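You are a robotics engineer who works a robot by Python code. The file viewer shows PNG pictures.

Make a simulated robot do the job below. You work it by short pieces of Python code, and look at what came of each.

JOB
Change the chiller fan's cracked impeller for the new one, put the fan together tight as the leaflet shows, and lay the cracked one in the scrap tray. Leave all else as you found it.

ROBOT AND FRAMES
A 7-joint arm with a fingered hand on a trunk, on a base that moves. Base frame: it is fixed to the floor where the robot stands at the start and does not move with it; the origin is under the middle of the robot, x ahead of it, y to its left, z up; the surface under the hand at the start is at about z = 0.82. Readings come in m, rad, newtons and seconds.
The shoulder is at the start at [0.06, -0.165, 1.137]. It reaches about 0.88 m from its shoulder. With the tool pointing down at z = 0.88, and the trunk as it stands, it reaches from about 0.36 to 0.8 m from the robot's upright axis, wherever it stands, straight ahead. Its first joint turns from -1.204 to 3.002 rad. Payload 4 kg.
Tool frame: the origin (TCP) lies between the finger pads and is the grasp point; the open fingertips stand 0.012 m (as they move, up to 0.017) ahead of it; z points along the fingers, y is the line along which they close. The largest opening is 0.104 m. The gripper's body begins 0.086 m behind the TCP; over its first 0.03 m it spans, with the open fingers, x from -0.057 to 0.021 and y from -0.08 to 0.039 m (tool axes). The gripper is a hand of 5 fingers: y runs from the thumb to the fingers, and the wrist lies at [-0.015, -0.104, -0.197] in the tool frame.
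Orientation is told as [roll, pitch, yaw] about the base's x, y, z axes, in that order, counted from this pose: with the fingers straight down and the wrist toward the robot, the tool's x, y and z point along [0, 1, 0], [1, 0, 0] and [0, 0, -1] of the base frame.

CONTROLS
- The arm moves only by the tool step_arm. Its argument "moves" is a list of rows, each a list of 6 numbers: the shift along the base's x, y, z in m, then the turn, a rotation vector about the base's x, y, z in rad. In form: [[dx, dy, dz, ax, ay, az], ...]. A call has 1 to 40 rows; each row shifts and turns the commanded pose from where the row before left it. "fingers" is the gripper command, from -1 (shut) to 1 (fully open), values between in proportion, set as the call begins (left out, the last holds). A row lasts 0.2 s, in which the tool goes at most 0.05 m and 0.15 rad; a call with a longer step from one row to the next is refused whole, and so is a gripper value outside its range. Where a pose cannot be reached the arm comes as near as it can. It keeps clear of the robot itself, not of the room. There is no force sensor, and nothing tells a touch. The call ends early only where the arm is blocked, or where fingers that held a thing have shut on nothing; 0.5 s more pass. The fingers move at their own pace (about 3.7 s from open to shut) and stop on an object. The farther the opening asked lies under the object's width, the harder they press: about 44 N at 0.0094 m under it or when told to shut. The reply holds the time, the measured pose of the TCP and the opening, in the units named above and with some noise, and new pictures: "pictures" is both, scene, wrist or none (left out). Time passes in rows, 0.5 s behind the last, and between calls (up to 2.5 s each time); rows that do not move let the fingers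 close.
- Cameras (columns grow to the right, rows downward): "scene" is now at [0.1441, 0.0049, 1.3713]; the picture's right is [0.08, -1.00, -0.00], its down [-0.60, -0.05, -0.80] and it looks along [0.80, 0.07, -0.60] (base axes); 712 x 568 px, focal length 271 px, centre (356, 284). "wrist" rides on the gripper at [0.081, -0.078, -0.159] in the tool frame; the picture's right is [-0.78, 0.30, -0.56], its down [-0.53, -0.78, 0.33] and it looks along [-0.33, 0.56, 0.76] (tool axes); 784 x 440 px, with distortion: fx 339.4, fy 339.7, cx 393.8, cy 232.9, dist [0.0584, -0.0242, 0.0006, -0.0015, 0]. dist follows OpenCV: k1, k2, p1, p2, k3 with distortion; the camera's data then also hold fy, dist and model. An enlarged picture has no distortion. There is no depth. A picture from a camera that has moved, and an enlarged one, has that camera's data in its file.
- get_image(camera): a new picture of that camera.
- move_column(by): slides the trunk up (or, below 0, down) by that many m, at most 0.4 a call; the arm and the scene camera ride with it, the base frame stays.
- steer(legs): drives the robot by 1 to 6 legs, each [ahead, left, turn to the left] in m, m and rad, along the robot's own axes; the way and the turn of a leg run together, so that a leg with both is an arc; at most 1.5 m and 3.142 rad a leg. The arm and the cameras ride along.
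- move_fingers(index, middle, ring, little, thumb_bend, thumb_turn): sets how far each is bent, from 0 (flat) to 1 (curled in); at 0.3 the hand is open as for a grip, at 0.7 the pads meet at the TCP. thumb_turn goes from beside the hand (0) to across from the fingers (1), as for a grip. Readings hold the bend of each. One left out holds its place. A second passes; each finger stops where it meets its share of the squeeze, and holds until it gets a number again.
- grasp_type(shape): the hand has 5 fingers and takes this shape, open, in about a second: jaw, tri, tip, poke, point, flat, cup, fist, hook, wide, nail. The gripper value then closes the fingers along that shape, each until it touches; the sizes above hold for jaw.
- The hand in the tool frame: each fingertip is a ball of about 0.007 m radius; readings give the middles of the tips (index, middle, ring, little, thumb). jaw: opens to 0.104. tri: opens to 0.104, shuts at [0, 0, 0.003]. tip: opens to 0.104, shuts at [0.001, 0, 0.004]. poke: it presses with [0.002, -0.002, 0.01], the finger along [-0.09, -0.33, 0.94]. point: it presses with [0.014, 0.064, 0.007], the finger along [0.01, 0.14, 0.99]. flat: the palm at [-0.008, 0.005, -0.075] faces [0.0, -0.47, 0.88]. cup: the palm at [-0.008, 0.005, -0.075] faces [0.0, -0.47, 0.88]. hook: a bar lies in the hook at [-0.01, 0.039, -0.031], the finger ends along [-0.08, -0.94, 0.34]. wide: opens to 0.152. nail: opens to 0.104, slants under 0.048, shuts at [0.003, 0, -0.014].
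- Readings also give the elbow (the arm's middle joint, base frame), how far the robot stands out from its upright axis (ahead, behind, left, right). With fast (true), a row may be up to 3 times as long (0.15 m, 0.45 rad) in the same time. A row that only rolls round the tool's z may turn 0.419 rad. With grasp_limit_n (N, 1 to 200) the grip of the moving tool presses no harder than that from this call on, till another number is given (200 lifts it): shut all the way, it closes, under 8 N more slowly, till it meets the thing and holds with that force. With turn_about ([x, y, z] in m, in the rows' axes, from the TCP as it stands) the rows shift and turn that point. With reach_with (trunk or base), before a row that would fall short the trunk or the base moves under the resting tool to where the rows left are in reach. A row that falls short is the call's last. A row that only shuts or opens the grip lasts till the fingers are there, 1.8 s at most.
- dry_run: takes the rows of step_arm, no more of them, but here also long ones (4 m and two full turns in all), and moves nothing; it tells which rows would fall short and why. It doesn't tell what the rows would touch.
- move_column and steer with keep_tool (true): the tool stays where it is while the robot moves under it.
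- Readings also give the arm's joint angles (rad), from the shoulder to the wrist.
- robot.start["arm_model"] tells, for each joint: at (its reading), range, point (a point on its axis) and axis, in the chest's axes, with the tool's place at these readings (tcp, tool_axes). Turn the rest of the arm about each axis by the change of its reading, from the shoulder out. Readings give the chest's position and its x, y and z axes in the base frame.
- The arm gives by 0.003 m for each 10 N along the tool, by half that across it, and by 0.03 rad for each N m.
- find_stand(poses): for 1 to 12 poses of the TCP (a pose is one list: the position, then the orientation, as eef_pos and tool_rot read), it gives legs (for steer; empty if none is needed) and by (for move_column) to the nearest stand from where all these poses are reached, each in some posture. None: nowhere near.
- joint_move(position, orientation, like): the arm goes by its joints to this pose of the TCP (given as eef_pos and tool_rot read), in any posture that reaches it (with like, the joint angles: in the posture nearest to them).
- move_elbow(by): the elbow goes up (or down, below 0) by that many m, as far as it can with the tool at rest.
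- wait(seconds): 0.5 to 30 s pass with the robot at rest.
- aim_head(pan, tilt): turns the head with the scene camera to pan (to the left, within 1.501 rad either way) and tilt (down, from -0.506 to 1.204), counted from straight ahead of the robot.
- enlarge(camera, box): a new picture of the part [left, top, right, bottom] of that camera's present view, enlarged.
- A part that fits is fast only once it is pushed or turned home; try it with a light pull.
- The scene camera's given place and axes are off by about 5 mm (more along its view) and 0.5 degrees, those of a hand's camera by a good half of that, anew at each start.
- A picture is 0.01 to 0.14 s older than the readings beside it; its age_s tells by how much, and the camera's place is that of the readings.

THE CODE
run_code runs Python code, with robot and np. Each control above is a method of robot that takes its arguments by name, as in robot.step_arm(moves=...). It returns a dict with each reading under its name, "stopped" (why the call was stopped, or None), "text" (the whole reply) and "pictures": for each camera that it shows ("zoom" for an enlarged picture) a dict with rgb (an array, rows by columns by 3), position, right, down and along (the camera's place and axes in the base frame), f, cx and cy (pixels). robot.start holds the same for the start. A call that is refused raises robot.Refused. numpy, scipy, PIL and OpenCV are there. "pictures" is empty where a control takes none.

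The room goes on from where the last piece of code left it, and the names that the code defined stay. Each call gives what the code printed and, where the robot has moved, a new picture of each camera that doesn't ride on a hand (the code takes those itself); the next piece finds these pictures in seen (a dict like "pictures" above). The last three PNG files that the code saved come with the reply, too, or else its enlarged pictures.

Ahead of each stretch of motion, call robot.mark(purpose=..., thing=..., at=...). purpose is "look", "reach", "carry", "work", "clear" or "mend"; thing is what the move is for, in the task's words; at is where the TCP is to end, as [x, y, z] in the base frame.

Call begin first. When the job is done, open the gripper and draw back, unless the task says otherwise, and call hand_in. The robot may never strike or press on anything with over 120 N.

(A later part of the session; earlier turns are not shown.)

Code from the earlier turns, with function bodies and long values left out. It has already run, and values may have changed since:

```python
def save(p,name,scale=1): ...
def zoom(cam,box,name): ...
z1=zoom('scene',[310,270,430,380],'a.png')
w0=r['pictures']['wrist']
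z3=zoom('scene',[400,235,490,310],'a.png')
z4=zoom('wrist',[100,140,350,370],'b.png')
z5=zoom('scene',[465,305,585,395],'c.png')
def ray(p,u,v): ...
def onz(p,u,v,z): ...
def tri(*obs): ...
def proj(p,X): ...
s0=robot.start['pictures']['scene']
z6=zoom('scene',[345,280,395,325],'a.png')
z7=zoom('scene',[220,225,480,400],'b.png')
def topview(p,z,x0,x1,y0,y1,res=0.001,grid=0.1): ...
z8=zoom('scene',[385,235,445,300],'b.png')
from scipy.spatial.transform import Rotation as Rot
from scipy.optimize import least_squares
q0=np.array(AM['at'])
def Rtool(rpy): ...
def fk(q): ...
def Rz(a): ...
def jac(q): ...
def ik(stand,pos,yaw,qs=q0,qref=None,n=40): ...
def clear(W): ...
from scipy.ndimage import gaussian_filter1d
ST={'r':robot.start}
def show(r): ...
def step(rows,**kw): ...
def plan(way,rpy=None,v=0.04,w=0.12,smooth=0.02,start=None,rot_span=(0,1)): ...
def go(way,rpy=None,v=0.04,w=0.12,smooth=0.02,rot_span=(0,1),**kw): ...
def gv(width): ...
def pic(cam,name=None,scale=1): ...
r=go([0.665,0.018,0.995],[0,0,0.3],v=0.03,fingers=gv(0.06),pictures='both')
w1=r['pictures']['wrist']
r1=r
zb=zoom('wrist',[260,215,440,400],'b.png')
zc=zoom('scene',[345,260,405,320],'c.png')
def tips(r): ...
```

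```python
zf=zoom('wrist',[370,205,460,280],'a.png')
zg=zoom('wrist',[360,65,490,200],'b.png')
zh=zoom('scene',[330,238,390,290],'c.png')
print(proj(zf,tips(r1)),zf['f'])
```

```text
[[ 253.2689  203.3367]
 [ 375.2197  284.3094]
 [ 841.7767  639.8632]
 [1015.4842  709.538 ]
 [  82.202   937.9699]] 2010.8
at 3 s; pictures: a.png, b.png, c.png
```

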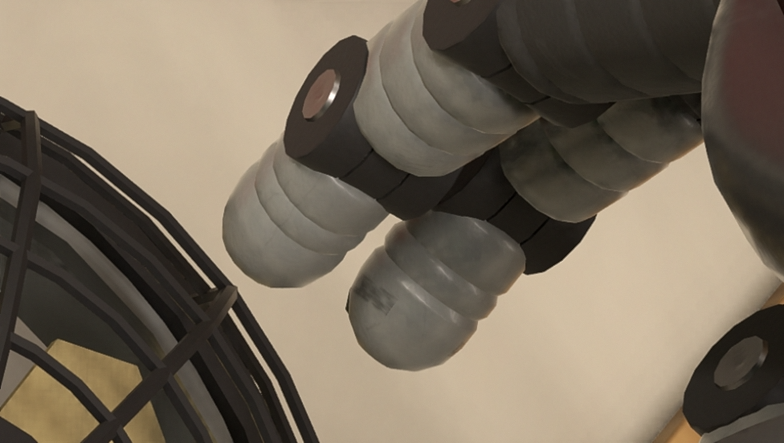

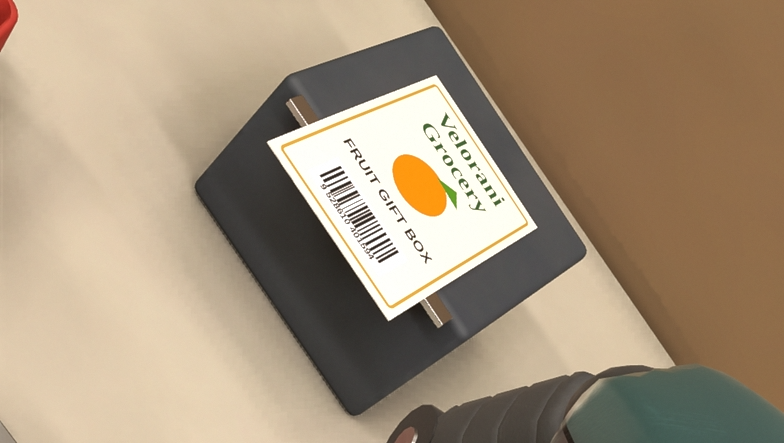

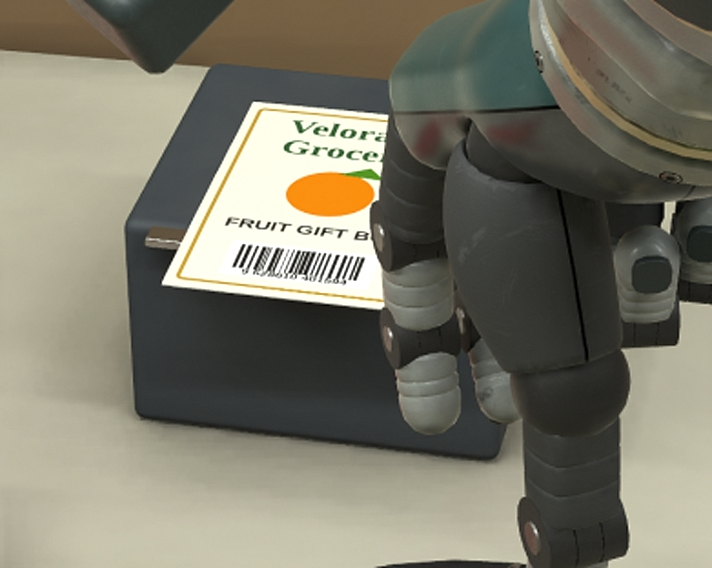

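```python
CAL={'w':np.zeros(6),'s':np.zeros(6)}
def cor(p,cam,c=None):
    c=CAL[cam] if c is None else c
    A=np.array([p['right'],p['down'],p['along']]).T
    U,_,Vt=np.linalg.svd(A);A=U@Vt
    B=A@Rot.from_rotvec(c[3:]).as_matrix()
    q=dict(p);q['position']=np.array(p['position'])+A@c[:3];q['right'],q['down'],q['along']=B.T
    return q
OBS={
 'pFL':[('s',z1,104,455),('w',z4,15,299),('w',w1,80.5,313)],
 'pBR':[('s',z1,562,215),('w',z4,617,224),('w',zb,543,288)],
 'pFR':[('s',z1,547,521),('w',w0,245,416)],
 'pBL':[('w',z4,354,21),('w',w1,303,190)],
 'disc':[('w',z4,427,196),('w',zb,353,225),('s',zc,314,409)],
 'board':[('s',z3,108,466),('w',z4,664,160)],
 'lFL':[('s',zh,162,285),('w',zg,267,141),('w',w0,266,53)],
 'lBL':[('s',zh,253,101),('w',zg,436,75),('w',w0,317,20.5)],
 'lFR':[('s',z7,398,159),('w',zg,389,320),('w',w0,316,100)],
 'lBR':[('s',z7,415,111),('w',zg,537,227),('w',w0,359,62.5)],
 'orange':[('s',zh,330,194),('w',zg,419,185),('w',w0,318.5,56.5)],
}
KNOWN=[('w',zf,283,227,tips(r1)[0]),('w',zf,412,308,tips(r1)[1]),('w',zb,434,370,tips(r1)[4]),('s',zh,429,403,tips(r1)[0]),('s',zc,394,311,tips(r1)[4]),('s',z8,335,446,tips(robot.start)[4])]
def ba(verbose=True):
    names=list(OBS)
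    X0=np.array([tri(*[(cor(p,c),u,v) for c,p,u,v in OBS[n]])[0] for n in names])
    def res(x,det=False):
        C={'w':x[:6],'s':x[6:12]};X=x[12:].reshape(-1,3);out=[];D=[]
        for n,Xi in zip(names,X):
            for c,p,u,v in OBS[n]:
                e=(proj(cor(p,c,C[c]),Xi)[0]-[u,v])/p['f'];out+=list(e/np.hypot(0.0012,0.7/p['f']));D.append((n,c,(e*1000).round(1)))
        for c,p,u,v,Xi in KNOWN:
            q=cor(p,c,C[c]);e=(proj(q,Xi)[0]-[u,v])/p['f']*np.linalg.norm(Xi-q['position']);out+=list(e/0.0008);D.append(('tip mm',c,(e*1000).round(1)))
        out+=list(x[:6]/np.array([.003,.003,.005,.005,.005,.005]))+list(x[6:12]/np.array([.005,.005,.009,.009,.009,.009]))
        return D if det else np.array(out)
    s=least_squares(res,np.r_[CAL['w'],CAL['s'],X0.ravel()],loss='soft_l1',f_scale=2,x_scale=0.003)
    CAL['w'],CAL['s']=s.x[:6],s.x[6:12]
    cov=np.linalg.inv(s.jac.T@s.jac);sd=np.sqrt(np.diag(cov))
    print(CAL,sd[:12],s.cost)
    PT=dict(zip(names,s.x[12:].reshape(-1,3)))
    for i,n in enumerate(names): print(n,PT[n],sd[12+3*i:15+3*i])
    if verbose: print(res(s.x,True))
    return PT
PT=ba()
print('knob top',tri((cor(z4,'w'),441,181),(cor(zb,'w'),385,211),(cor(z6,'s'),363,213)))
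```

```text
{'w': array([-0.0016, -0.0022, -0.0015,  0.0016, -0.0076, -0.0028]), 's': array([-0.0053, -0.0014,  0.0112,  0.0041, -0.0117,  0.0068])} [0.0008 0.001  0.0015 0.0039 0.003  0.0027 0.0026 0.0022 0.0039 0.0035
 0.0038 0.004 ] 9.092425562736068
pFL [0.5743 0.1422 0.8198] [0.0012 0.001  0.0032]
pBR [ 0.7599 -0.0878  0.8214] [0.0024 0.0015 0.0032]
pFR [ 0.5528 -0.0661  0.8203] [0.0014 0.0012 0.0033]
pBL [0.7911 0.1228 0.8064] [0.0067 0.0022 0.0105]
disc [0.6654 0.0273 0.9277] [0.0013 0.0006 0.002 ]
board [ 0.8229 -0.0983  0.8285] [0.0037 0.0017 0.0042]
lFL [0.9021 0.1297 0.8891] [0.0063 0.0014 0.0049]
lBL [1.0098 0.113  0.8938] [0.0098 0.0017 0.006 ]
lFR [0.8906 0.0534 0.8897] [0.0057 0.0011 0.0046]
lBR [1.0065 0.0375 0.8895] [0.0085 0.0015 0.0054]
orange [0.9571 0.0833 0.8902] [0.0076 0.0013 0.0052]
[('pFL', 's', array([1. , 0.2])), ('pFL', 'w', array([-0.5,  0.3])), ('pFL', 'w', array([ 0.5, -1.1])), ('pBR', 's', array([0.1, 0.3])), ('pBR', 'w', array([-0.6, -0.5])), ('pBR', 'w', array([0.4, 0.3])), ('pFR', 's', array([-0.4,  0.1])), ('pFR', 'w', array([0.7, 0.3])), ('pBL', 'w', array([-0. ,  0.1])), ('pBL', 'w', array([ 0. , -0.1])), ('disc', 'w', array([-0.1,  0. ])), ('disc', 'w', array([0.6, 0.2])), ('disc', 's', array([-1. ,  0.5])), ('board', 's', array([-0.5,  0.2])), ('board', 'w', array([0.5, 0.1])), ('lFL', 's', array([0.3, 0. ])), ('lFL', 'w', array([-0.1,  0.8])), ('lFL', 'w', array([-0.4, -2.9])), ('lBL', 's', array([ 0.4, -0.3])), ('lBL', 'w', array([-0.3,  0.3])), ('lBL', 'w', array([-0.2, -1. ])), ('lFR', 's', array([-0.8, -0.6])), ('lFR', 'w', array([-0.3,  0.1])), ('lFR', 'w', array([1.4, 0.4])), ('lBR', 's', array([-0.1,  0.1])), ('lBR', 'w', array([ 0.1, -0.4])), ('lBR', 'w', array([0.2, 1.2])), ('orange', 's', array([0.3, 0. ])), ('orange',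 'w', array([ 0. , -0.4])), ('orange', 'w', array([-0.3,  0.7])), ('tip mm', 'w', array([ 0., -0.])), ('tip mm', 'w', array([-0.9, -0.1])), ('tip mm', 'w', array([ 0.1, -0.2])), ('tip mm', 's', array([0.3, 0.2])), ('tip mm', 's', array([-0.5, -0.9])), ('tip mm', 's', array([0.4, 0.1]))]
knob top (array([0.6667, 0.0268, 0.947 ]), [0.0006, 0.0006, 0.0003])
at 3 s; pictures: none, as the robot has not moved
```

```python
robot.mark(purpose='reach',thing='fan guard knob',at=[0.6647,0.0268,0.9415])
r=go([[0.6647,0.0268,0.97],[0.6647,0.0268,0.9415]],[0,0,0.3],v=0.02,smooth=0.008,fingers=gv(0.045),pictures='none')
r2a=r; zi=zoom('wrist',[310,215,470,380],'a.png')
r=step([[0]*6],fingers=-1,grasp_limit_n=30); r2=r
zj=zoom('wrist',[310,215,470,380],'b.png')
zk=zoom('scene',[330,265,420,350],'c.png')
```

```text
t 4.3 pos [0.6651, 0.0268, 0.942] rot [0.004, -0.008, 0.3] w 0.0437 stopped None
  q [1.229, 0.314, -1.031, 1.428, 0.78, -1.388, 0.616] elbow [0.374, -0.254, 1.038] base [-0.0003, -0.0008, 0.004] chest [0.0049, -0.0016, 1.1373]
  bend [0.53, 0.53, 0.95, 0.96, 0.54, 1.0] tips [[0.0091, 0.0291, 0.0044], [-0.0096, 0.0289, 0.0043], [-0.0248, -0.0066, -0.0565], [-0.0366, -0.0082, -0.0619], [-0.0001, -0.0303, 0.0035]]
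t 6.2 pos [0.6656, 0.0259, 0.942] rot [0.004, -0.011, 0.298] w 0.0161 stopped None
  q [1.229, 0.316, -1.031, 1.429, 0.777, -1.386, 0.618] elbow [0.374, -0.254, 1.038] base [-0.0003, -0.0008, 0.004] chest [0.0047, -0.0019, 1.1373]
  bend [0.62, 0.62, 0.99, 1.0, 0.63, 1.0] tips [[0.009, 0.0172, 0.0047], [-0.0077, 0.0169, 0.004], [-0.0241, -0.007, -0.0604], [-0.0358, -0.0077, -0.0659], [0.0006, -0.0162, 0.0028]]
at 6 s; pictures: scene, a.png, b.png, c.png
```

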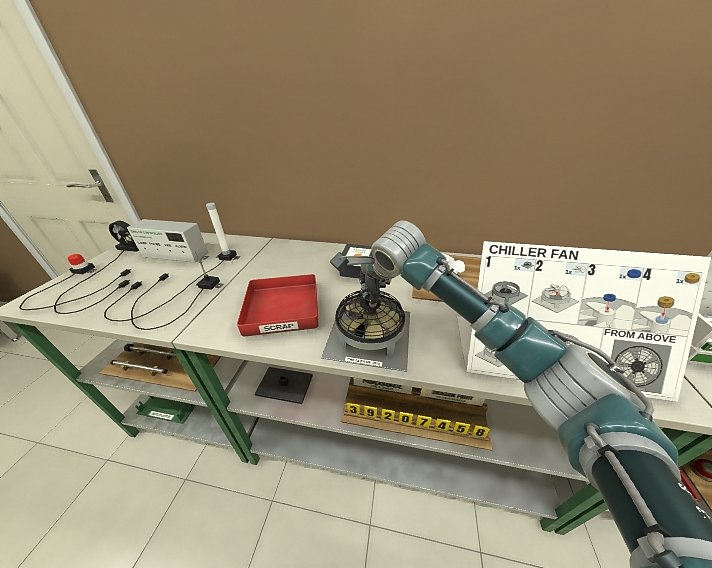

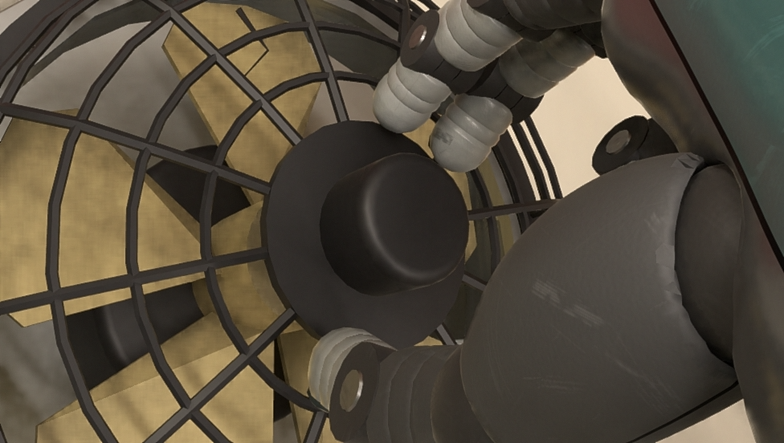

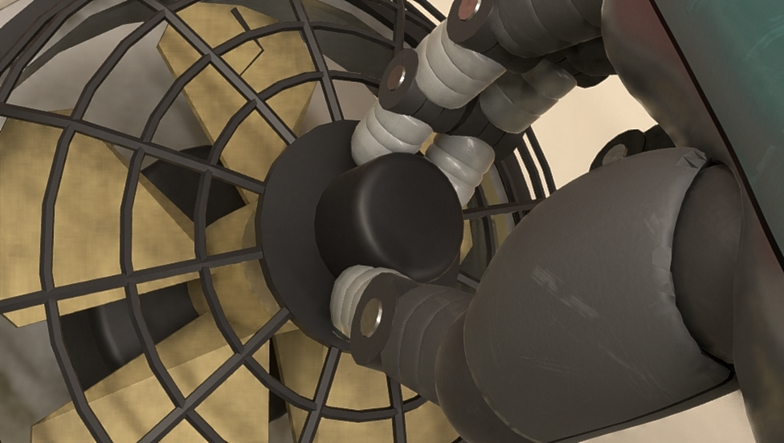

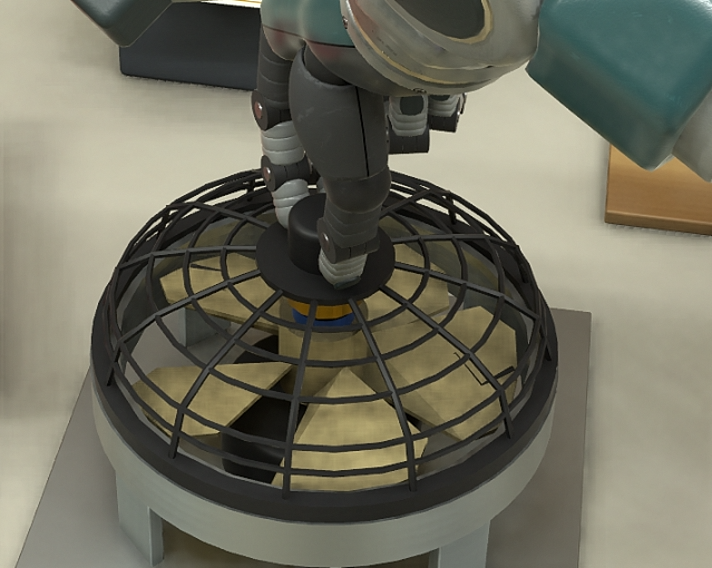

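```python
zl=zoom('scene',[595,322,685,400],'a.png')
robot.mark(purpose='work',thing='fan guard',at=[0.665,0.026,0.962])
r=step([[0,0,0.003,0,0,0],[0,0,0.004,0,0,0],[0,0,0.005,0,0,0],[0,0,0.008,0,0,0]]); r3=r
zm=zoom('wrist',[150,150,470,440],'b.png')
zn=zoom('scene',[315,265,425,375],'c.png')
```

```text
t 7.5 pos [0.6652, 0.0288, 0.9623] rot [0.004, -0.007, 0.302] w 0.014 stopped None
  q [1.274, 0.312, -1.037, 1.424, 0.813, -1.41, 0.621] elbow [0.3749, -0.2545, 1.0505] base [-0.0003, -0.0008, 0.004] chest [0.0049, -0.0015, 1.1373]
  bend [0.63, 0.62, 1.0, 1.0, 0.63, 1.0] tips [[0.0105, 0.0144, 0.0037], [-0.0029, 0.0172, 0.0038], [-0.0248, -0.005, -0.0647], [-0.0364, -0.0053, -0.0695], [-0.0029, -0.0162, 0.0031]]
at 8 s; pictures: scene, a.png, b.png, c.png
```

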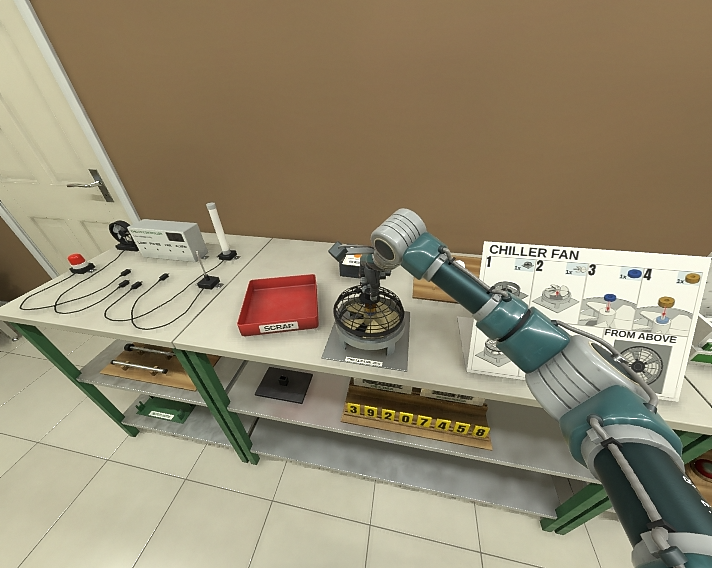

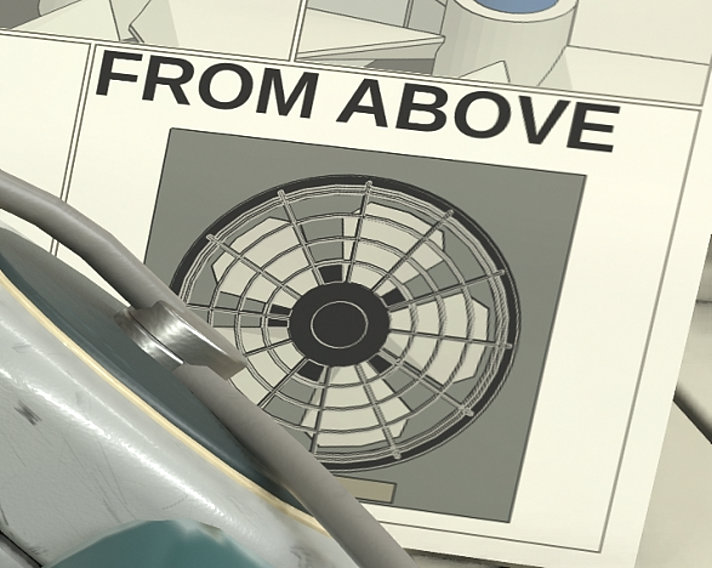

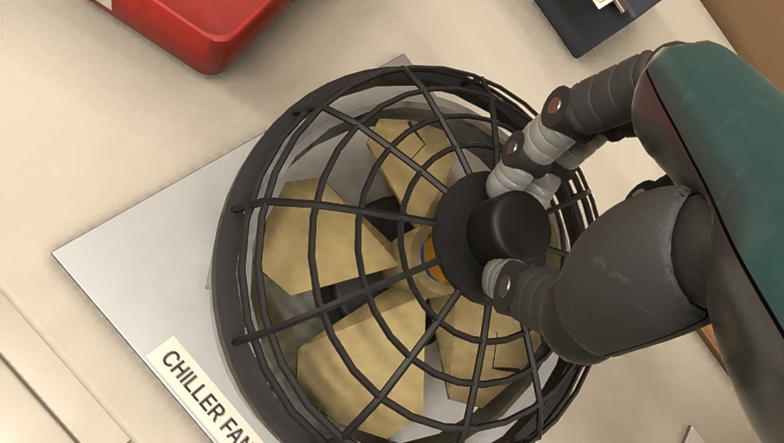

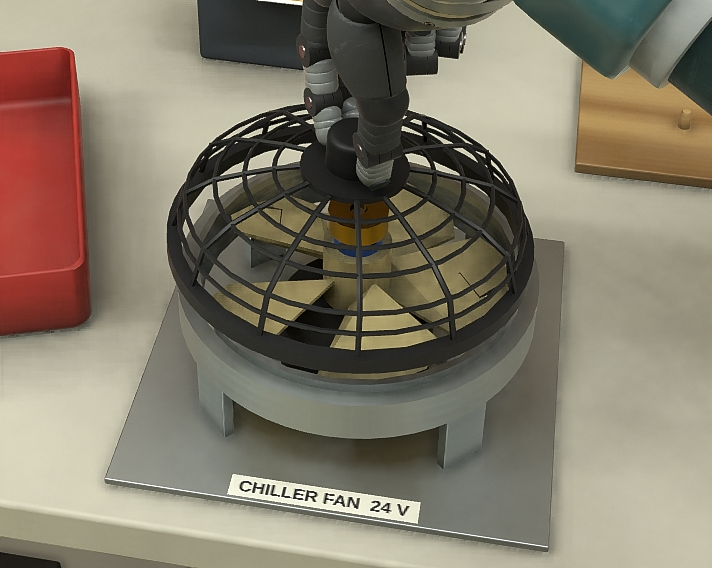

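```python
FAN=np.array([0.6655,0.027])
def sweep(stand,z=0.905,y0=0.6):
    q,e,er,W=ik(stand,(*FAN,z),y0,qref=q0,n=60);out=[]
    for sg in (-1,1):
        qq=q.copy()
        for k in range(0 if sg>0 else 1,9):
            yaw=y0+sg*0.35*k
            qq,e,er,W=ik(stand,(*FAN,z),yaw,qs=qq,n=12)
            if e>0.002 or er>0.01: break
            sv=np.linalg.svd(jac(qq)[0]*np.array([4,4,4,1,1,1])[:,None],compute_uv=False)[-1]
            out.append((round(yaw,2),qq.round(2),W[3].round(2),round(clear(W),3),round(sv,2)))
    for o in sorted(out,key=lambda a:a[0]): print('   ',*o)
for stand in [(0,0,0,0),(0.26,0.22,0.25,0.0),(0.26,0.22,0.25,0.12),(0.26,0.22,0.25,0.26),(0.24,0.4,0,0.0)]:
    print(stand);sweep(stand)
sc=cor(s0,'s')
print('new hub',onz(cor(z3,'s'),342,247,0.83),onz(cor(z3,'s'),349,185,0.862),'peg',onz(cor(z3,'s'),268,415,0.83))
print('leaflet',onz(cor(z5,'s'),8,415,0.82))
print('edge',onz(sc,175,343,0.817),onz(sc,410,376,0.817),'foot',onz(sc,255,464,0),onz(sc,548,533,0))
print('back',onz(sc,272,238,0.817))
for u,v in [(50,318),(268,290),(261,180),(82,196)]: print('tray',onz(cor(z7,'s'),u,v,0.855))
print(tri((cor(z1,'s'),82,240),(cor(w1,'w'),184,187)),tri((cor(z1,'s'),73,23),(cor(w1,'w'),310,67)))
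```

```text
(0, 0, 0, 0)
    -1.5 [ 1.37 -0.3  -0.94  0.43  0.28 -1.97  1.99] [ 0.38 -0.05  1.09] 0.328 0.13
    -1.15 [ 1.26 -0.12 -1.02  0.86  0.3  -1.98  1.77] [ 0.38 -0.1   1.05] 0.289 0.31
    -0.8 [ 1.22  0.01 -1.06  1.11  0.35 -1.88  1.54] [ 0.38 -0.15  1.03] 0.264 0.41
    -0.45 [ 1.19  0.13 -1.08  1.29  0.42 -1.72  1.3 ] [ 0.38 -0.19  1.02] 0.249 0.47
    -0.1 [ 1.18  0.23 -1.07  1.38  0.54 -1.53  1.01] [ 0.37 -0.22  1.02] 0.238 0.49
    0.25 [ 1.17  0.31 -1.05  1.4   0.72 -1.35  0.66] [ 0.37 -0.25  1.02] 0.225 0.46
    0.6 [ 1.17  0.34 -1.02  1.34  0.95 -1.22  0.23] [ 0.37 -0.26  1.02] 0.207 0.42
    0.95 [ 1.19  0.33 -0.99  1.21  1.22 -1.21 -0.25] [ 0.37 -0.26  1.03] 0.185 0.38
    1.3 [ 1.24  0.26 -0.96  1.    1.44 -1.31 -0.73] [ 0.38 -0.23  1.04] 0.167 0.32
    1.65 [ 1.32  0.13 -0.95  0.68  1.56 -1.49 -1.2 ] [ 0.39 -0.19  1.07] 0.161 0.22
(0.26, 0.22, 0.25, 0.0)
    0.6 [ 1.25  1.88 -1.47  2.45  1.28 -0.75  0.34] [ 0.36 -0.26  1.17] 0.223 0.26
    0.95 [ 1.24  1.86 -1.44  2.33  1.7  -0.75 -0.31] [ 0.37 -0.26  1.17] 0.193 0.28
    1.3 [ 1.28  1.78 -1.45  2.21  1.98 -0.91 -0.81] [ 0.4  -0.26  1.16] 0.169 0.35
    1.65 [ 1.3   1.68 -1.44  2.09  2.12 -1.12 -1.16] [ 0.43 -0.26  1.15] 0.152 0.44
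    2.0 [ 1.31  1.57 -1.43  2.    2.17 -1.33 -1.43] [ 0.46 -0.25  1.14] 0.144 0.52
    2.35 [ 1.33  1.45 -1.42  1.93  2.16 -1.54 -1.66] [ 0.5  -0.23  1.13] 0.142 0.56
    2.7 [ 1.34  1.35 -1.42  1.9   2.12 -1.73 -1.87] [ 0.53 -0.22  1.12] 0.143 0.58
    3.05 [ 1.35  1.26 -1.43  1.9   2.04 -1.88 -2.09] [ 0.55 -0.2   1.12] 0.145 0.6
    3.4 [ 1.37  1.2  -1.44  1.94  1.95 -2.01 -2.31] [ 0.57 -0.19  1.11] 0.146 0.62
(0.26, 0.22, 0.25, 0.12)
    -1.5 [ 1.    1.11 -1.49  2.22  0.95 -2.01  2.87] [ 0.57 -0.18  1.17] 0.184 0.54
    -1.15 [ 1.01  1.18 -1.57  2.33  0.73 -1.91  2.59] [ 0.56 -0.19  1.18] 0.198 0.49
    -0.8 [ 1.02  1.29 -1.65  2.41  0.52 -1.73  2.29] [ 0.53 -0.21  1.2 ] 0.219 0.45
    -0.45 [ 1.02  1.42 -1.7   2.46  0.35 -1.46  1.99] [ 0.5  -0.23  1.22] 0.244 0.4
    -0.1 [ 1.01  1.56 -1.72  2.46  0.27 -1.13  1.69] [ 0.46 -0.25  1.24] 0.257 0.34
    0.25 [ 0.99  1.66 -1.7   2.4   0.32 -0.77  1.33] [ 0.43 -0.26  1.26] 0.249 0.26
    0.6 [ 0.91  1.71 -1.6   2.32  0.63 -0.47  0.77] [ 0.42 -0.26  1.27] 0.224 0.17
    0.95 [ 0.74  1.7  -1.39  2.21  1.39 -0.36 -0.21] [ 0.43 -0.26  1.28] 0.195 0.14
    1.3 [ 0.76  1.65 -1.34  2.09  1.93 -0.56 -0.98] [ 0.44 -0.25  1.27] 0.171 0.21
    1.65 [ 0.8   1.57 -1.31  1.98  2.07 -0.83 -1.35] [ 0.46 -0.25  1.25] 0.157 0.32
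    2.0 [ 0.84  1.46 -1.28  1.89  2.06 -1.1  -1.6 ] [ 0.49 -0.24  1.23] 0.153 0.43
    2.35 [ 0.89  1.36 -1.27  1.83  2.01 -1.35 -1.8 ] [ 0.51 -0.22  1.21] 0.157 0.49
    2.7 [ 0.93  1.26 -1.28  1.79  1.92 -1.56 -2.  ] [ 0.54 -0.21  1.19] 0.163 0.52
    3.05 [ 0.97  1.18 -1.3   1.8   1.81 -1.73 -2.21] [ 0.55 -0.19  1.18] 0.17 0.54
    3.4 [ 1.    1.12 -1.34  1.84  1.69 -1.86 -2.42] [ 0.57 -0.18  1.17] 0.176 0.56
(0.26, 0.22, 0.25, 0.26)
    -1.5 [ 0.27  0.85 -0.92  1.91  0.39 -1.95  2.57] [ 0.49 -0.14  1.17] 0.256 0.56
    -1.15 [ 0.27  0.95 -1.04  2.    0.27 -1.79  2.37] [ 0.49 -0.17  1.2 ] 0.26 0.54
    -0.8 [ 0.27  1.06 -1.13  2.07  0.14 -1.58  2.18] [ 0.49 -0.19  1.23] 0.266 0.52
    -0.45 [ 0.27  1.17 -1.2   2.11  0.03 -1.32  1.99] [ 0.48 -0.21  1.26] 0.272 0.46
    -0.1 [ 0.27  1.28 -1.26  2.11 -0.07 -1.02  1.81] [ 0.47 -0.22  1.29] 0.269 0.37
    0.25 [ 0.3   1.36 -1.3   2.06 -0.12 -0.7   1.6 ] [ 0.47 -0.23  1.31] 0.253 0.27
    0.6 [ 0.39  1.41 -1.37  1.99 -0.05 -0.37  1.3 ] [ 0.47 -0.24  1.33] 0.226 0.16
    0.95 [ 0.93  1.4  -1.91  1.9   0.54 -0.09  0.52] [ 0.5  -0.23  1.35] 0.196 0.07
(0.24, 0.4, 0, 0.0)
    -1.5 [ 1.29  1.3  -1.38  2.11  0.97 -1.96  2.21] [ 0.41 -0.09  1.11] 0.306 0.58
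    -1.15 [ 1.29  1.42 -1.39  2.21  0.87 -1.74  1.9 ] [ 0.37 -0.1   1.12] 0.322 0.52
    -0.8 [ 1.28  1.55 -1.41  2.26  0.84 -1.46  1.58] [ 0.33 -0.1   1.13] 0.331 0.47
    -0.45 [ 1.27  1.66 -1.42  2.25  0.9  -1.16  1.22] [ 0.29 -0.1   1.14] 0.324 0.4
    -0.1 [ 1.26  1.73 -1.42  2.19  1.1  -0.9   0.75] [ 0.27 -0.1   1.15] 0.296 0.33
    0.25 [ 1.26  1.74 -1.42  2.08  1.46 -0.77  0.13] [ 0.26 -0.1   1.15] 0.262 0.29
    0.6 [ 1.3   1.71 -1.44  1.95  1.84 -0.83 -0.48] [ 0.28 -0.1   1.15] 0.228 0.32
    0.95 [ 1.32  1.63 -1.45  1.81  2.07 -1.02 -0.95] [ 0.3  -0.1   1.14] 0.196 0.4
    1.3 [ 1.34  1.53 -1.44  1.67  2.17 -1.25 -1.3 ] [ 0.33 -0.1   1.13] 0.174 0.46
    1.65 [ 1.35  1.42 -1.43  1.55  2.19 -1.48 -1.58] [ 0.37 -0.1   1.13] 0.167 0.47
    2.0 [ 1.37  1.32 -1.43  1.46  2.15 -1.7  -1.84] [ 0.4  -0.09  1.12] 0.177 0.47
    2.35 [ 1.39  1.23 -1.44  1.42  2.07 -1.88 -2.09] [ 0.43 -0.08  1.12] 0.198 0.47
    2.7 [ 1.41  1.16 -1.46  1.42  1.96 -2.01 -2.35] [ 0.45 -0.07  1.12] 0.222 0.48
new hub [ 0.9951 -0.2217  0.83  ] [ 0.9989 -0.22    0.862 ] peg [ 0.8607 -0.1685  0.83  ]
leaflet [ 0.5606 -0.2043  0.82  ]
edge [0.5956 0.5431 0.817 ] [ 0.5419 -0.0729  0.817 ] foot [0.6068 0.5266 0.    ] [ 0.4754 -0.664   0.    ]
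back [1.212 0.49  0.817]
tray [0.6375 0.3758 0.855 ]
tray [0.6921 0.1718 0.855 ]
tray [0.8853 0.2199 0.855 ]
tray [0.8377 0.4269 0.855 ]
(array([0.6723, 0.1694, 0.8671]), [0.0003, 0.0003]) (array([0.8663, 0.2159, 0.8694]), [0.0014, 0.0014])
at 8 s; pictures: none, as the robot has not moved
```

```python
robot.mark(purpose='carry',thing='fan guard',at=[0.975,0.34,0.885])
r=go([0.668,0.034,1.04],v=0.03,grasp_limit_n=15,pictures='both'); r4=r; w4=r['pictures']['wrist']; s4=r['pictures']['scene']
zo=zoom('scene',[340,290,400,340],'a.png')
zp=zoom('wrist',[150,150,470,440],'b.png')
zq=zoom('scene',[310,230,430,375],'c.png')
```

```text
t 8.8 pos [0.667, 0.0323, 1.0398] rot [0.006, -0.007, 0.302] w 0.0176 stopped None
  q [1.403, 0.265, -0.979, 1.365, 0.88, -1.522, 0.585] elbow [0.3903, -0.2381, 1.0957] base [-0.0003, -0.0008, 0.004] chest [0.0051, -0.0016, 1.1373]
  bend [0.62, 0.65, 1.0, 1.0, 0.63, 1.0] tips [[0.0092, 0.0168, 0.0041], [-0.01, 0.0137, 0.0026], [-0.0253, -0.0041, -0.0655], [-0.0364, -0.0053, -0.0695], [0.0019, -0.0169, 0.0027]]
at 9 s; pictures: scene, a.png, b.png, c.png
```

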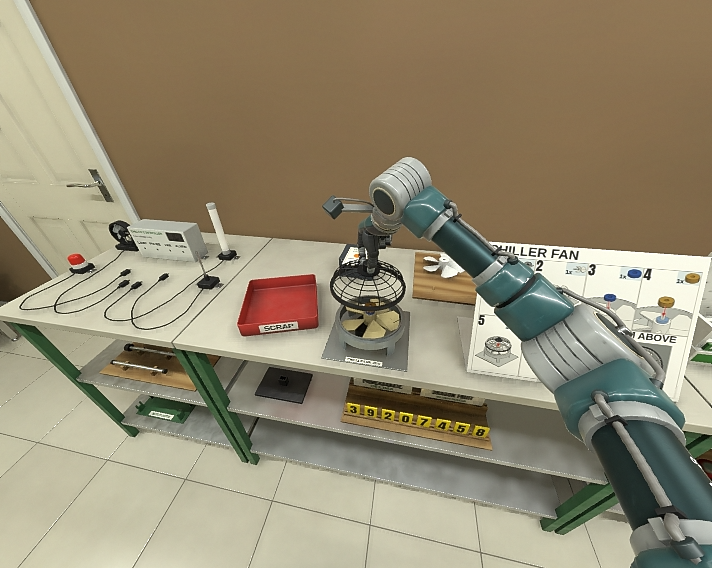

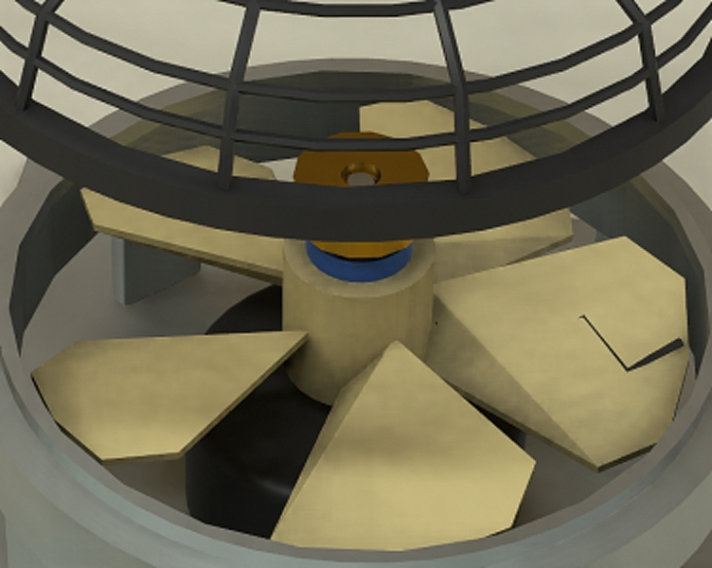

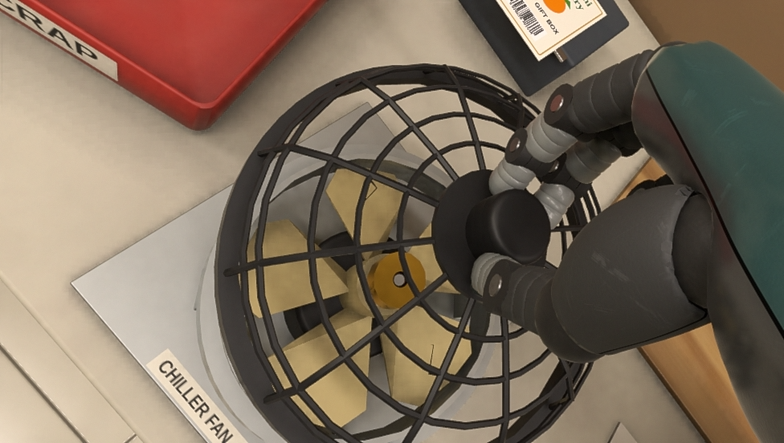

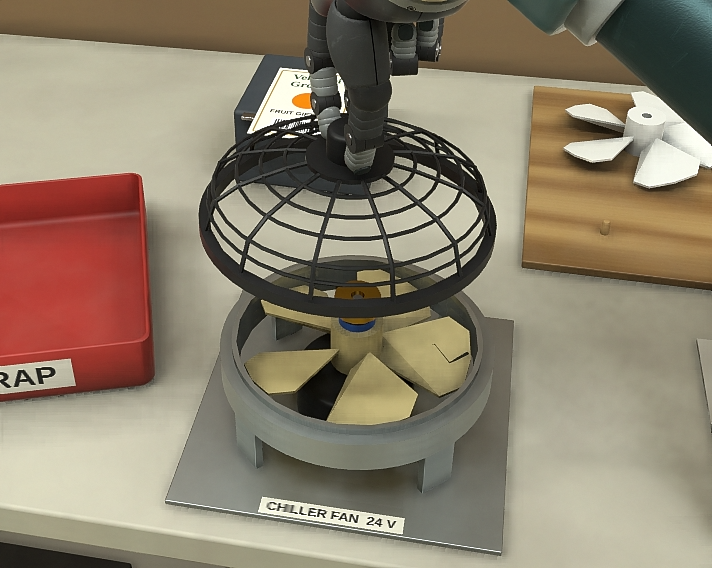

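```python
zr=zoom('wrist',[270,295,370,370],'a.png')
r=robot.steer(legs=[[0.295,0.25,0.15]]); ST['r']=r; show(r); print(r['stands out'],r['head pan, tilt']); r5=r
w5=pic('wrist','b.png'); s5=pic('scene')
```

```text
t 11.2 pos [0.934, 0.4093, 1.039] rot [0.002, -0.004, 0.454] w 0.0177 stopped None
  q [1.403, 0.269, -0.977, 1.374, 0.88, -1.527, 0.59] elbow [0.7016, 0.096, 1.0886] base [0.2793, 0.2731, 0.152] chest [0.2875, 0.2741, 1.137]
  bend [0.62, 0.64, 1.0, 1.0, 0.63, 1.0] tips [[0.0092, 0.0168, 0.0041], [-0.0095, 0.016, 0.0042], [-0.0253, -0.0041, -0.0655], [-0.0364, -0.0053, -0.0695], [-0.0001, -0.0166, 0.003]]
[0.724, 0.24, 0.24, 0.318] [0.082, 0.637]
at 11 s; pictures: scene, a.png, b.png
```

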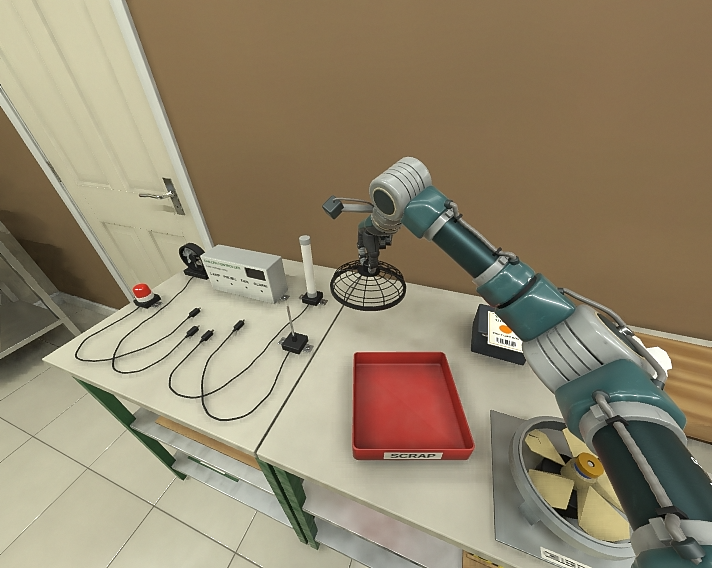

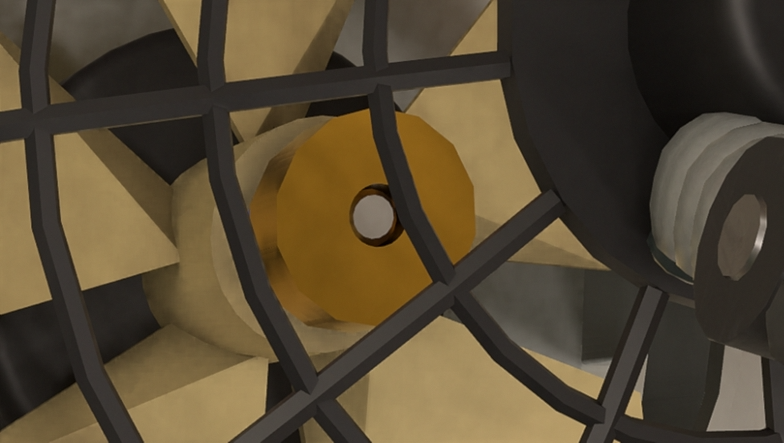

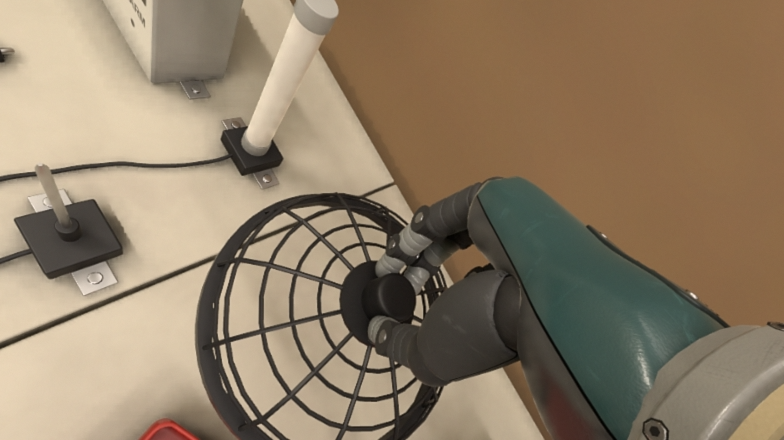

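```python
zs=zoom('scene',[320,235,420,320],'a.png')
zt=zoom('scene',[480,395,680,568],'b.png')
zu=zoom('scene',[550,435,625,505],'c.png')
```

```text
at 11 s; pictures: a.png, b.png, c.png
```

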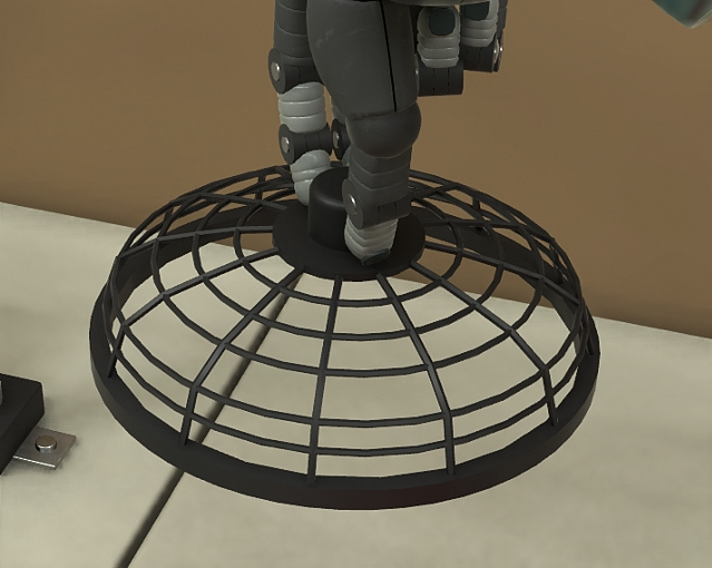

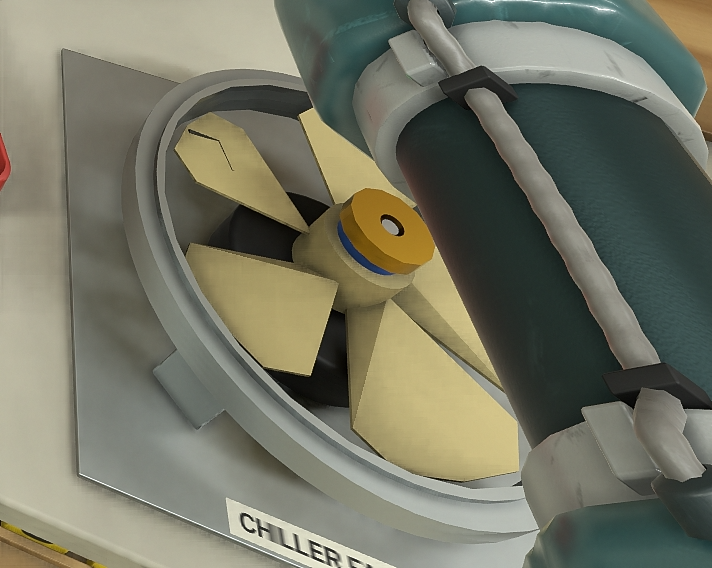

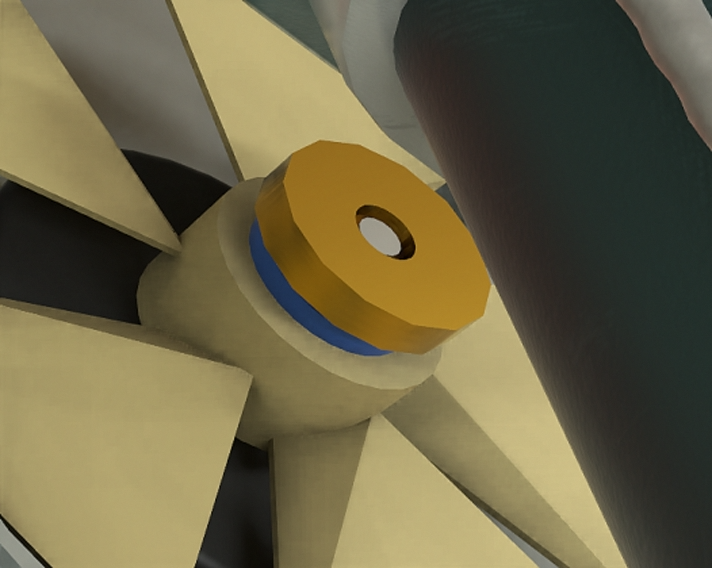

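```python
OBS['pFL']+=[('s',zt,78,475),('w',zm,52,254),('w',zp,72,284),('s',zq,165,501)]
OBS['pBL']+=[('s',zt,62,48),('w',zm,404,54),('w',zp,367,102)]
OBS['nut']=[('s',zo,361,174),('w',zr,377,214),('s',zu,385,232)]
OBS['shaft']=[('s',zo,361,180),('w',zr,372.5,216.5),('s',zu,380,236)]
OBS['lab']=[('s',z1,232,449),('w',z4,169,348),('w',zm,166,337),('w',zp,162,349),('s',zt,226,499)]
OBS['disc']+=[('w',zi,367,236)]
PT=ba()
def circ(c,rad,n=(0,0,1),N=240):
    n=np.array(n,float);n/=np.linalg.norm(n);a=np.cross([0,1,0],n);a/=np.linalg.norm(a);b=np.cross(n,a)
    t=np.linspace(0,2*np.pi,N);return np.array(c)+rad*(np.outer(np.cos(t),a)+np.outer(np.sin(t),b))
def cres(p,uv,c,rad,n):
    n=np.array(n,float);n/=np.linalg.norm(n);out=[]
    for u,v in uv:
        o,d=ray(p,u,v);X=o+d*((c-o)@n)/(d@n);out.append(np.linalg.norm(X-c)-rad)
    return out
# guard: knob axis through the grip, rim bottom circle
G=np.array(r5['eef_pos'])
def f(x):
    n=np.array([x[0],x[1],1]);n/=np.linalg.norm(n);c=G+np.array([x[4],x[5],0])-n*x[2]
    return cres(cor(zs,'s'),[(91,372),(120,430),(190,476),(280,502),(370,509),(460,497),(540,460),(588,410),(598,380)],c,x[3],n)+cres(cor(w5,'w'),[(210,268),(199,300),(195,340),(201,380),(216,412),(236,438)],c,x[3],n)+[x[4]*.5,x[5]*.5]
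s=least_squares(f,[0,0,0.06,0.09,0,0]);print(s.x,np.array(s.fun))
```

```text
{'w': array([-0.0019, -0.0018, -0.0031,  0.0044, -0.0041, -0.0047]), 's': array([-0.0059,  0.0029,  0.0104,  0.0109, -0.011 ,  0.0066])} [0.0007 0.0008 0.0014 0.003  0.0024 0.0017 0.0018 0.0018 0.0013 0.0027
 0.0028 0.0023] 29.33445781004595
pFL [0.574  0.1414 0.8209] [0.0009 0.0005 0.0014]
pBR [ 0.7606 -0.0881  0.8226] [0.0019 0.0011 0.0026]
pFR [ 0.5531 -0.0665  0.8205] [0.0012 0.0008 0.002 ]
pBL [0.7821 0.1197 0.8225] [0.0015 0.0007 0.002 ]
disc [0.6659 0.0272 0.9272] [0.0011 0.0006 0.0016]
board [ 0.8239 -0.0986  0.8297] [0.0032 0.0013 0.0036]
lFL [0.9009 0.1297 0.892 ] [0.0059 0.0013 0.0046]
lBL [1.008  0.1133 0.8974] [0.0094 0.0014 0.0057]
lFR [0.8909 0.0536 0.8916] [0.0055 0.0009 0.0046]
lBR [1.0069 0.0379 0.8919] [0.0084 0.0011 0.0053]
orange [0.9567 0.0836 0.8928] [0.0073 0.001  0.0051]
nut [0.6655 0.0272 0.9215] [0.001  0.0006 0.0015]
shaft [0.6655 0.0271 0.9196] [0.001  0.0006 0.0015]
lab [0.5796 0.0819 0.825 ] [0.0009 0.0005 0.0015]
[('pFL', 's', array([2. , 0.1])), ('pFL', 'w', array([-0.1,  1. ])), ('pFL', 'w', array([1.2, 0.4])), ('pFL', 's', array([ 0.4, -0.6])), ('pFL', 'w', array([-4.4, -0.7])), ('pFL', 'w', array([ 1.3, -3.1])), ('pFL', 's', array([2.2, 0.9])), ('pBR', 's', array([ 0.5, -0. ])), ('pBR', 'w', array([-0.7, -0.6])), ('pBR', 'w', array([0.2, 0.2])), ('pFR', 's', array([ 0.4, -0.1])), ('pFR', 'w', array([-0.6, -0.2])), ('pBL', 'w', array([-1.3,  0.3])), ('pBL', 'w', array([2.9, 1.9])), ('pBL', 's', array([0.1, 0.1])), ('pBL', 'w', array([-2. , -0.1])), ('pBL', 'w', array([ 2.7, -1.1])), ('disc', 'w', array([-0. ,  0.2])), ('disc', 'w', array([-0.5, -0.7])), ('disc', 's', array([-0.8,  0.9])), ('disc', 'w', array([0.9, 0.4])), ('board', 's', array([-0.3,  0.1])),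 ('board', 'w', array([0.3, 0.1])), ('lFL', 's', array([-0.2,  0. ])), ('lFL', 'w', array([0. , 1.1])), ('lFL', 'w', array([-0.4, -3.3])), ('lBL', 's', array([-0.2, -0.1])), ('lBL', 'w', array([0. , 0.6])), ('lBL', 'w', array([-0.1, -1.4])), ('lFR', 's', array([-1.2, -0.6])), ('lFR', 'w', array([-0.3,  0.2])), ('lFR', 'w', array([1.7, 0.2])), ('lBR', 's', array([-0.6,  0.2])), ('lBR', 'w', array([ 0.1, -0.2])), ('lBR', 'w', array([0.6, 0.9])), ('orange', 's', array([-0.2,  0.1])), ('orange', 'w', array([ 0.1, -0.1])), ('orange', 'w', array([0.1, 0.4])), ('nut', 's', array([-0.4, -0.1])), ('nut', 'w', array([ 0.3, -0.1])), ('nut', 's', array([-0.1,  0.4])), ('shaft', 's', array([-0.3,  0.1])), ('shaft', 'w', array([ 0.3, -0.4])), ('shaft', 's', array([0.1, 0.6])), ('lab', 's', array([-0.8, -0.8])), ('lab', 'w', array([-2.4,  1.8])), ('lab', 'w', array([0.6, 1.4])), ('lab', 'w', array([ 6.1, -0.9])), ('lab', 's', array([-1. ,  0.2])), ('tip mm', 'w', array([-0.4,  0.2])), ('tip mm', 'w', array([-1.5,  0.1])), ('tip mm', 'w', array([-0.2, -0.7])), ('tip mm', 's', array([0.4, 0.4])), ('tip mm', 's', array([-0.5, -1.2])), ('tip mm', 's', array([ 0.4, -0.8]))]
[ 0.0267 -0.0053  0.0597  0.0894  0.0011  0.0005] [ 0.0001  0.0008  0.     -0.0006 -0.0001  0.0005 -0.0001  0.0001  0.
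  0.     -0.0003 -0.0002  0.0001 -0.0002 -0.0001  0.0006  0.0003]
at 11 s; pictures: none, as the robot has not moved
```

```python
robot.mark(purpose='carry',thing='fan guard',at=[0.975,0.335,0.879])
rows=plan([[0.975,0.335,0.97],[0.975,0.335,0.887]],[0,-0.015,0.27],v=0.035,rot_span=(0,0.7))
rows=np.vstack([rows,[0,0,-0.005,0,0,0],[0,0,-0.003,0,0,0]])
print(robot.dry_run(moves=rows.tolist())['text'])
r=step(rows); r6=r
zv=zoom('scene',[340,260,470,365],'a.png')
zw=zoom('wrist',[150,150,470,440],'b.png')
```

```text
every row is in reach
fingertips at the last pose, as now bent (base frame): [[0.989, 0.346, 0.876], [0.993, 0.328, 0.876], [0.977, 0.307, 0.944], [0.979, 0.295, 0.949], [0.959, 0.328, 0.876]]
t 13.5 pos [0.9744, 0.3336, 0.8821] rot [0.0, -0.018, 0.276] w 0.0179 stopped None
  q [1.138, 0.407, -1.038, 1.363, 0.684, -1.279, 0.682] elbow [0.6727, 0.046, 1.0126] base [0.2793, 0.2731, 0.152] chest [0.2856, 0.2718, 1.1378]
  bend [0.62, 0.64, 1.0, 1.0, 0.63, 1.0] tips [[0.0092, 0.0168, 0.0041], [-0.0094, 0.0146, 0.0041], [-0.0253, -0.0041, -0.0655], [-0.0364, -0.0053, -0.0695], [-0.0001, -0.0166, 0.003]]
at 13 s; pictures: scene, a.png, b.png
```

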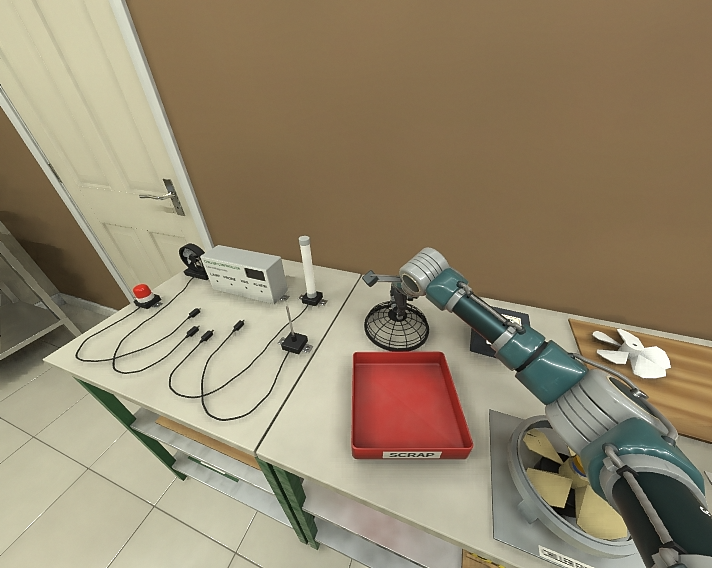

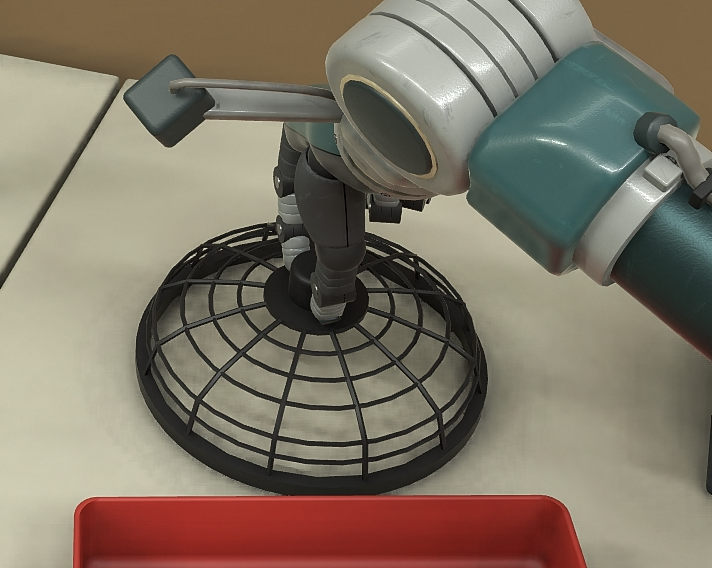

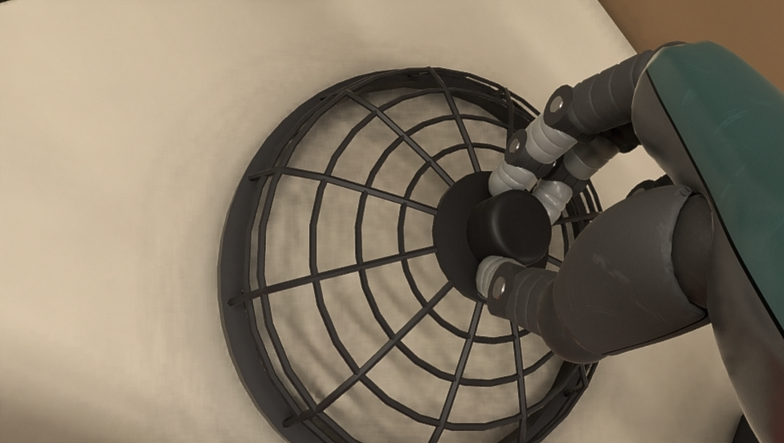

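```python
zx=zoom('scene',[580,315,690,400],'c.png')
robot.mark(purpose='clear',thing='fan guard',at=[0.95,0.315,0.96])
rows=np.vstack([np.zeros((4,6)),plan([[0.9744,0.3336,0.93],[0.94,0.305,0.965]],[0,0,0.33],v=0.035,smooth=0.01)])
r=step(rows,fingers=gv(0.05))
robot.mark(purpose='look',thing='chiller fan',at=r['eef_pos'])
r=robot.aim_head(pan=-0.55,tilt=0.82); ST['r']=r; s7=r['pictures']['scene']
p=cor(zu,'s');C=PT['nut']
def fitzr(p,uv,C,rad=None,z0=0.91,r0=0.015):
    s=least_squares(lambda x:cres(p,uv,np.array([C[0],C[1],x[0]]),rad or x[1],(0,0,1)),[z0,r0]);return s.x,np.abs(s.fun).max()
print('nut r',np.array(cres(p,[(322,140),(291,151),(283,185),(302,232),(343,282),(411,325),(456,333),(486,315),(490,285),(363,147)],C,0,(0,0,1))))
print('nut bottom',fitzr(p,[(254,210),(272,258),(310,303),(345,330),(383,350),(425,354)],C,0.015))
print('blue bottom',fitzr(p,[(250,235),(256,268),(285,312),(330,345),(370,356),(390,353)],C))
print('hub top',fitzr(p,[(218,212),(226,262),(262,320),(320,367),(385,390),(428,380),(441,355),(240,182)],C))
print('hub bottom',fitzr(p,[(160,254),(139,280),(139,320),(240,438),(268,447)],C,0.017,z0=0.87))
print('hole',np.array(cres(p,[(357,212),(414,252),(370,205),(400,259)],C,0,(0,0,1))),'tip',np.array(cres(p,[(361,222),(399,250)],PT['shaft'],0,(0,0,1))))
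for u,v in [(252,374),(371,414)]: print('blade root',fitzr(p,[(u,v)]*2,C,0.017,z0=0.89))
```

```text
t 17.0 pos [0.9416, 0.3035, 0.9619] rot [0.003, 0.0, 0.32] w 0.0496 stopped None
  q [1.225, 0.52, -0.977, 1.557, 0.833, -1.452, 0.654] elbow [0.6745, 0.0128, 1.0436] base [0.2793, 0.2731, 0.152] chest [0.2854, 0.2715, 1.1376]
  bend [0.51, 0.51, 0.95, 0.96, 0.52, 1.0] tips [[0.0073, 0.0325, 0.0046], [-0.0089, 0.032, 0.0038], [-0.0248, -0.0064, -0.0567], [-0.0372, -0.0085, -0.0608], [-0.0001, -0.0332, 0.0031]]
nut r [0.0151 0.0153 0.0149 0.0144 0.0146 0.015  0.0153 0.0152 0.0149 0.015 ]
nut bottom (array([0.9112, 0.015 ]), np.float64(0.00028901995300950264))
blue bottom (array([0.9004, 0.0117]), np.float64(9.083507056412837e-05))
hub top (array([0.9007, 0.017 ]), np.float64(0.0001843426568453703))
hub bottom (array([0.8676, 0.015 ]), np.float64(0.0006899330743338761))
hole [0.0042 0.0042 0.0044 0.0041] tip [0.003  0.0028]
blade root (array([0.8868, 0.015 ]), np.float64(2.060115737723134e-09))
blade root (array([0.8762, 0.015 ]), np.float64(6.891476486692305e-10))
at 18 s; pictures: scene, c.png
```

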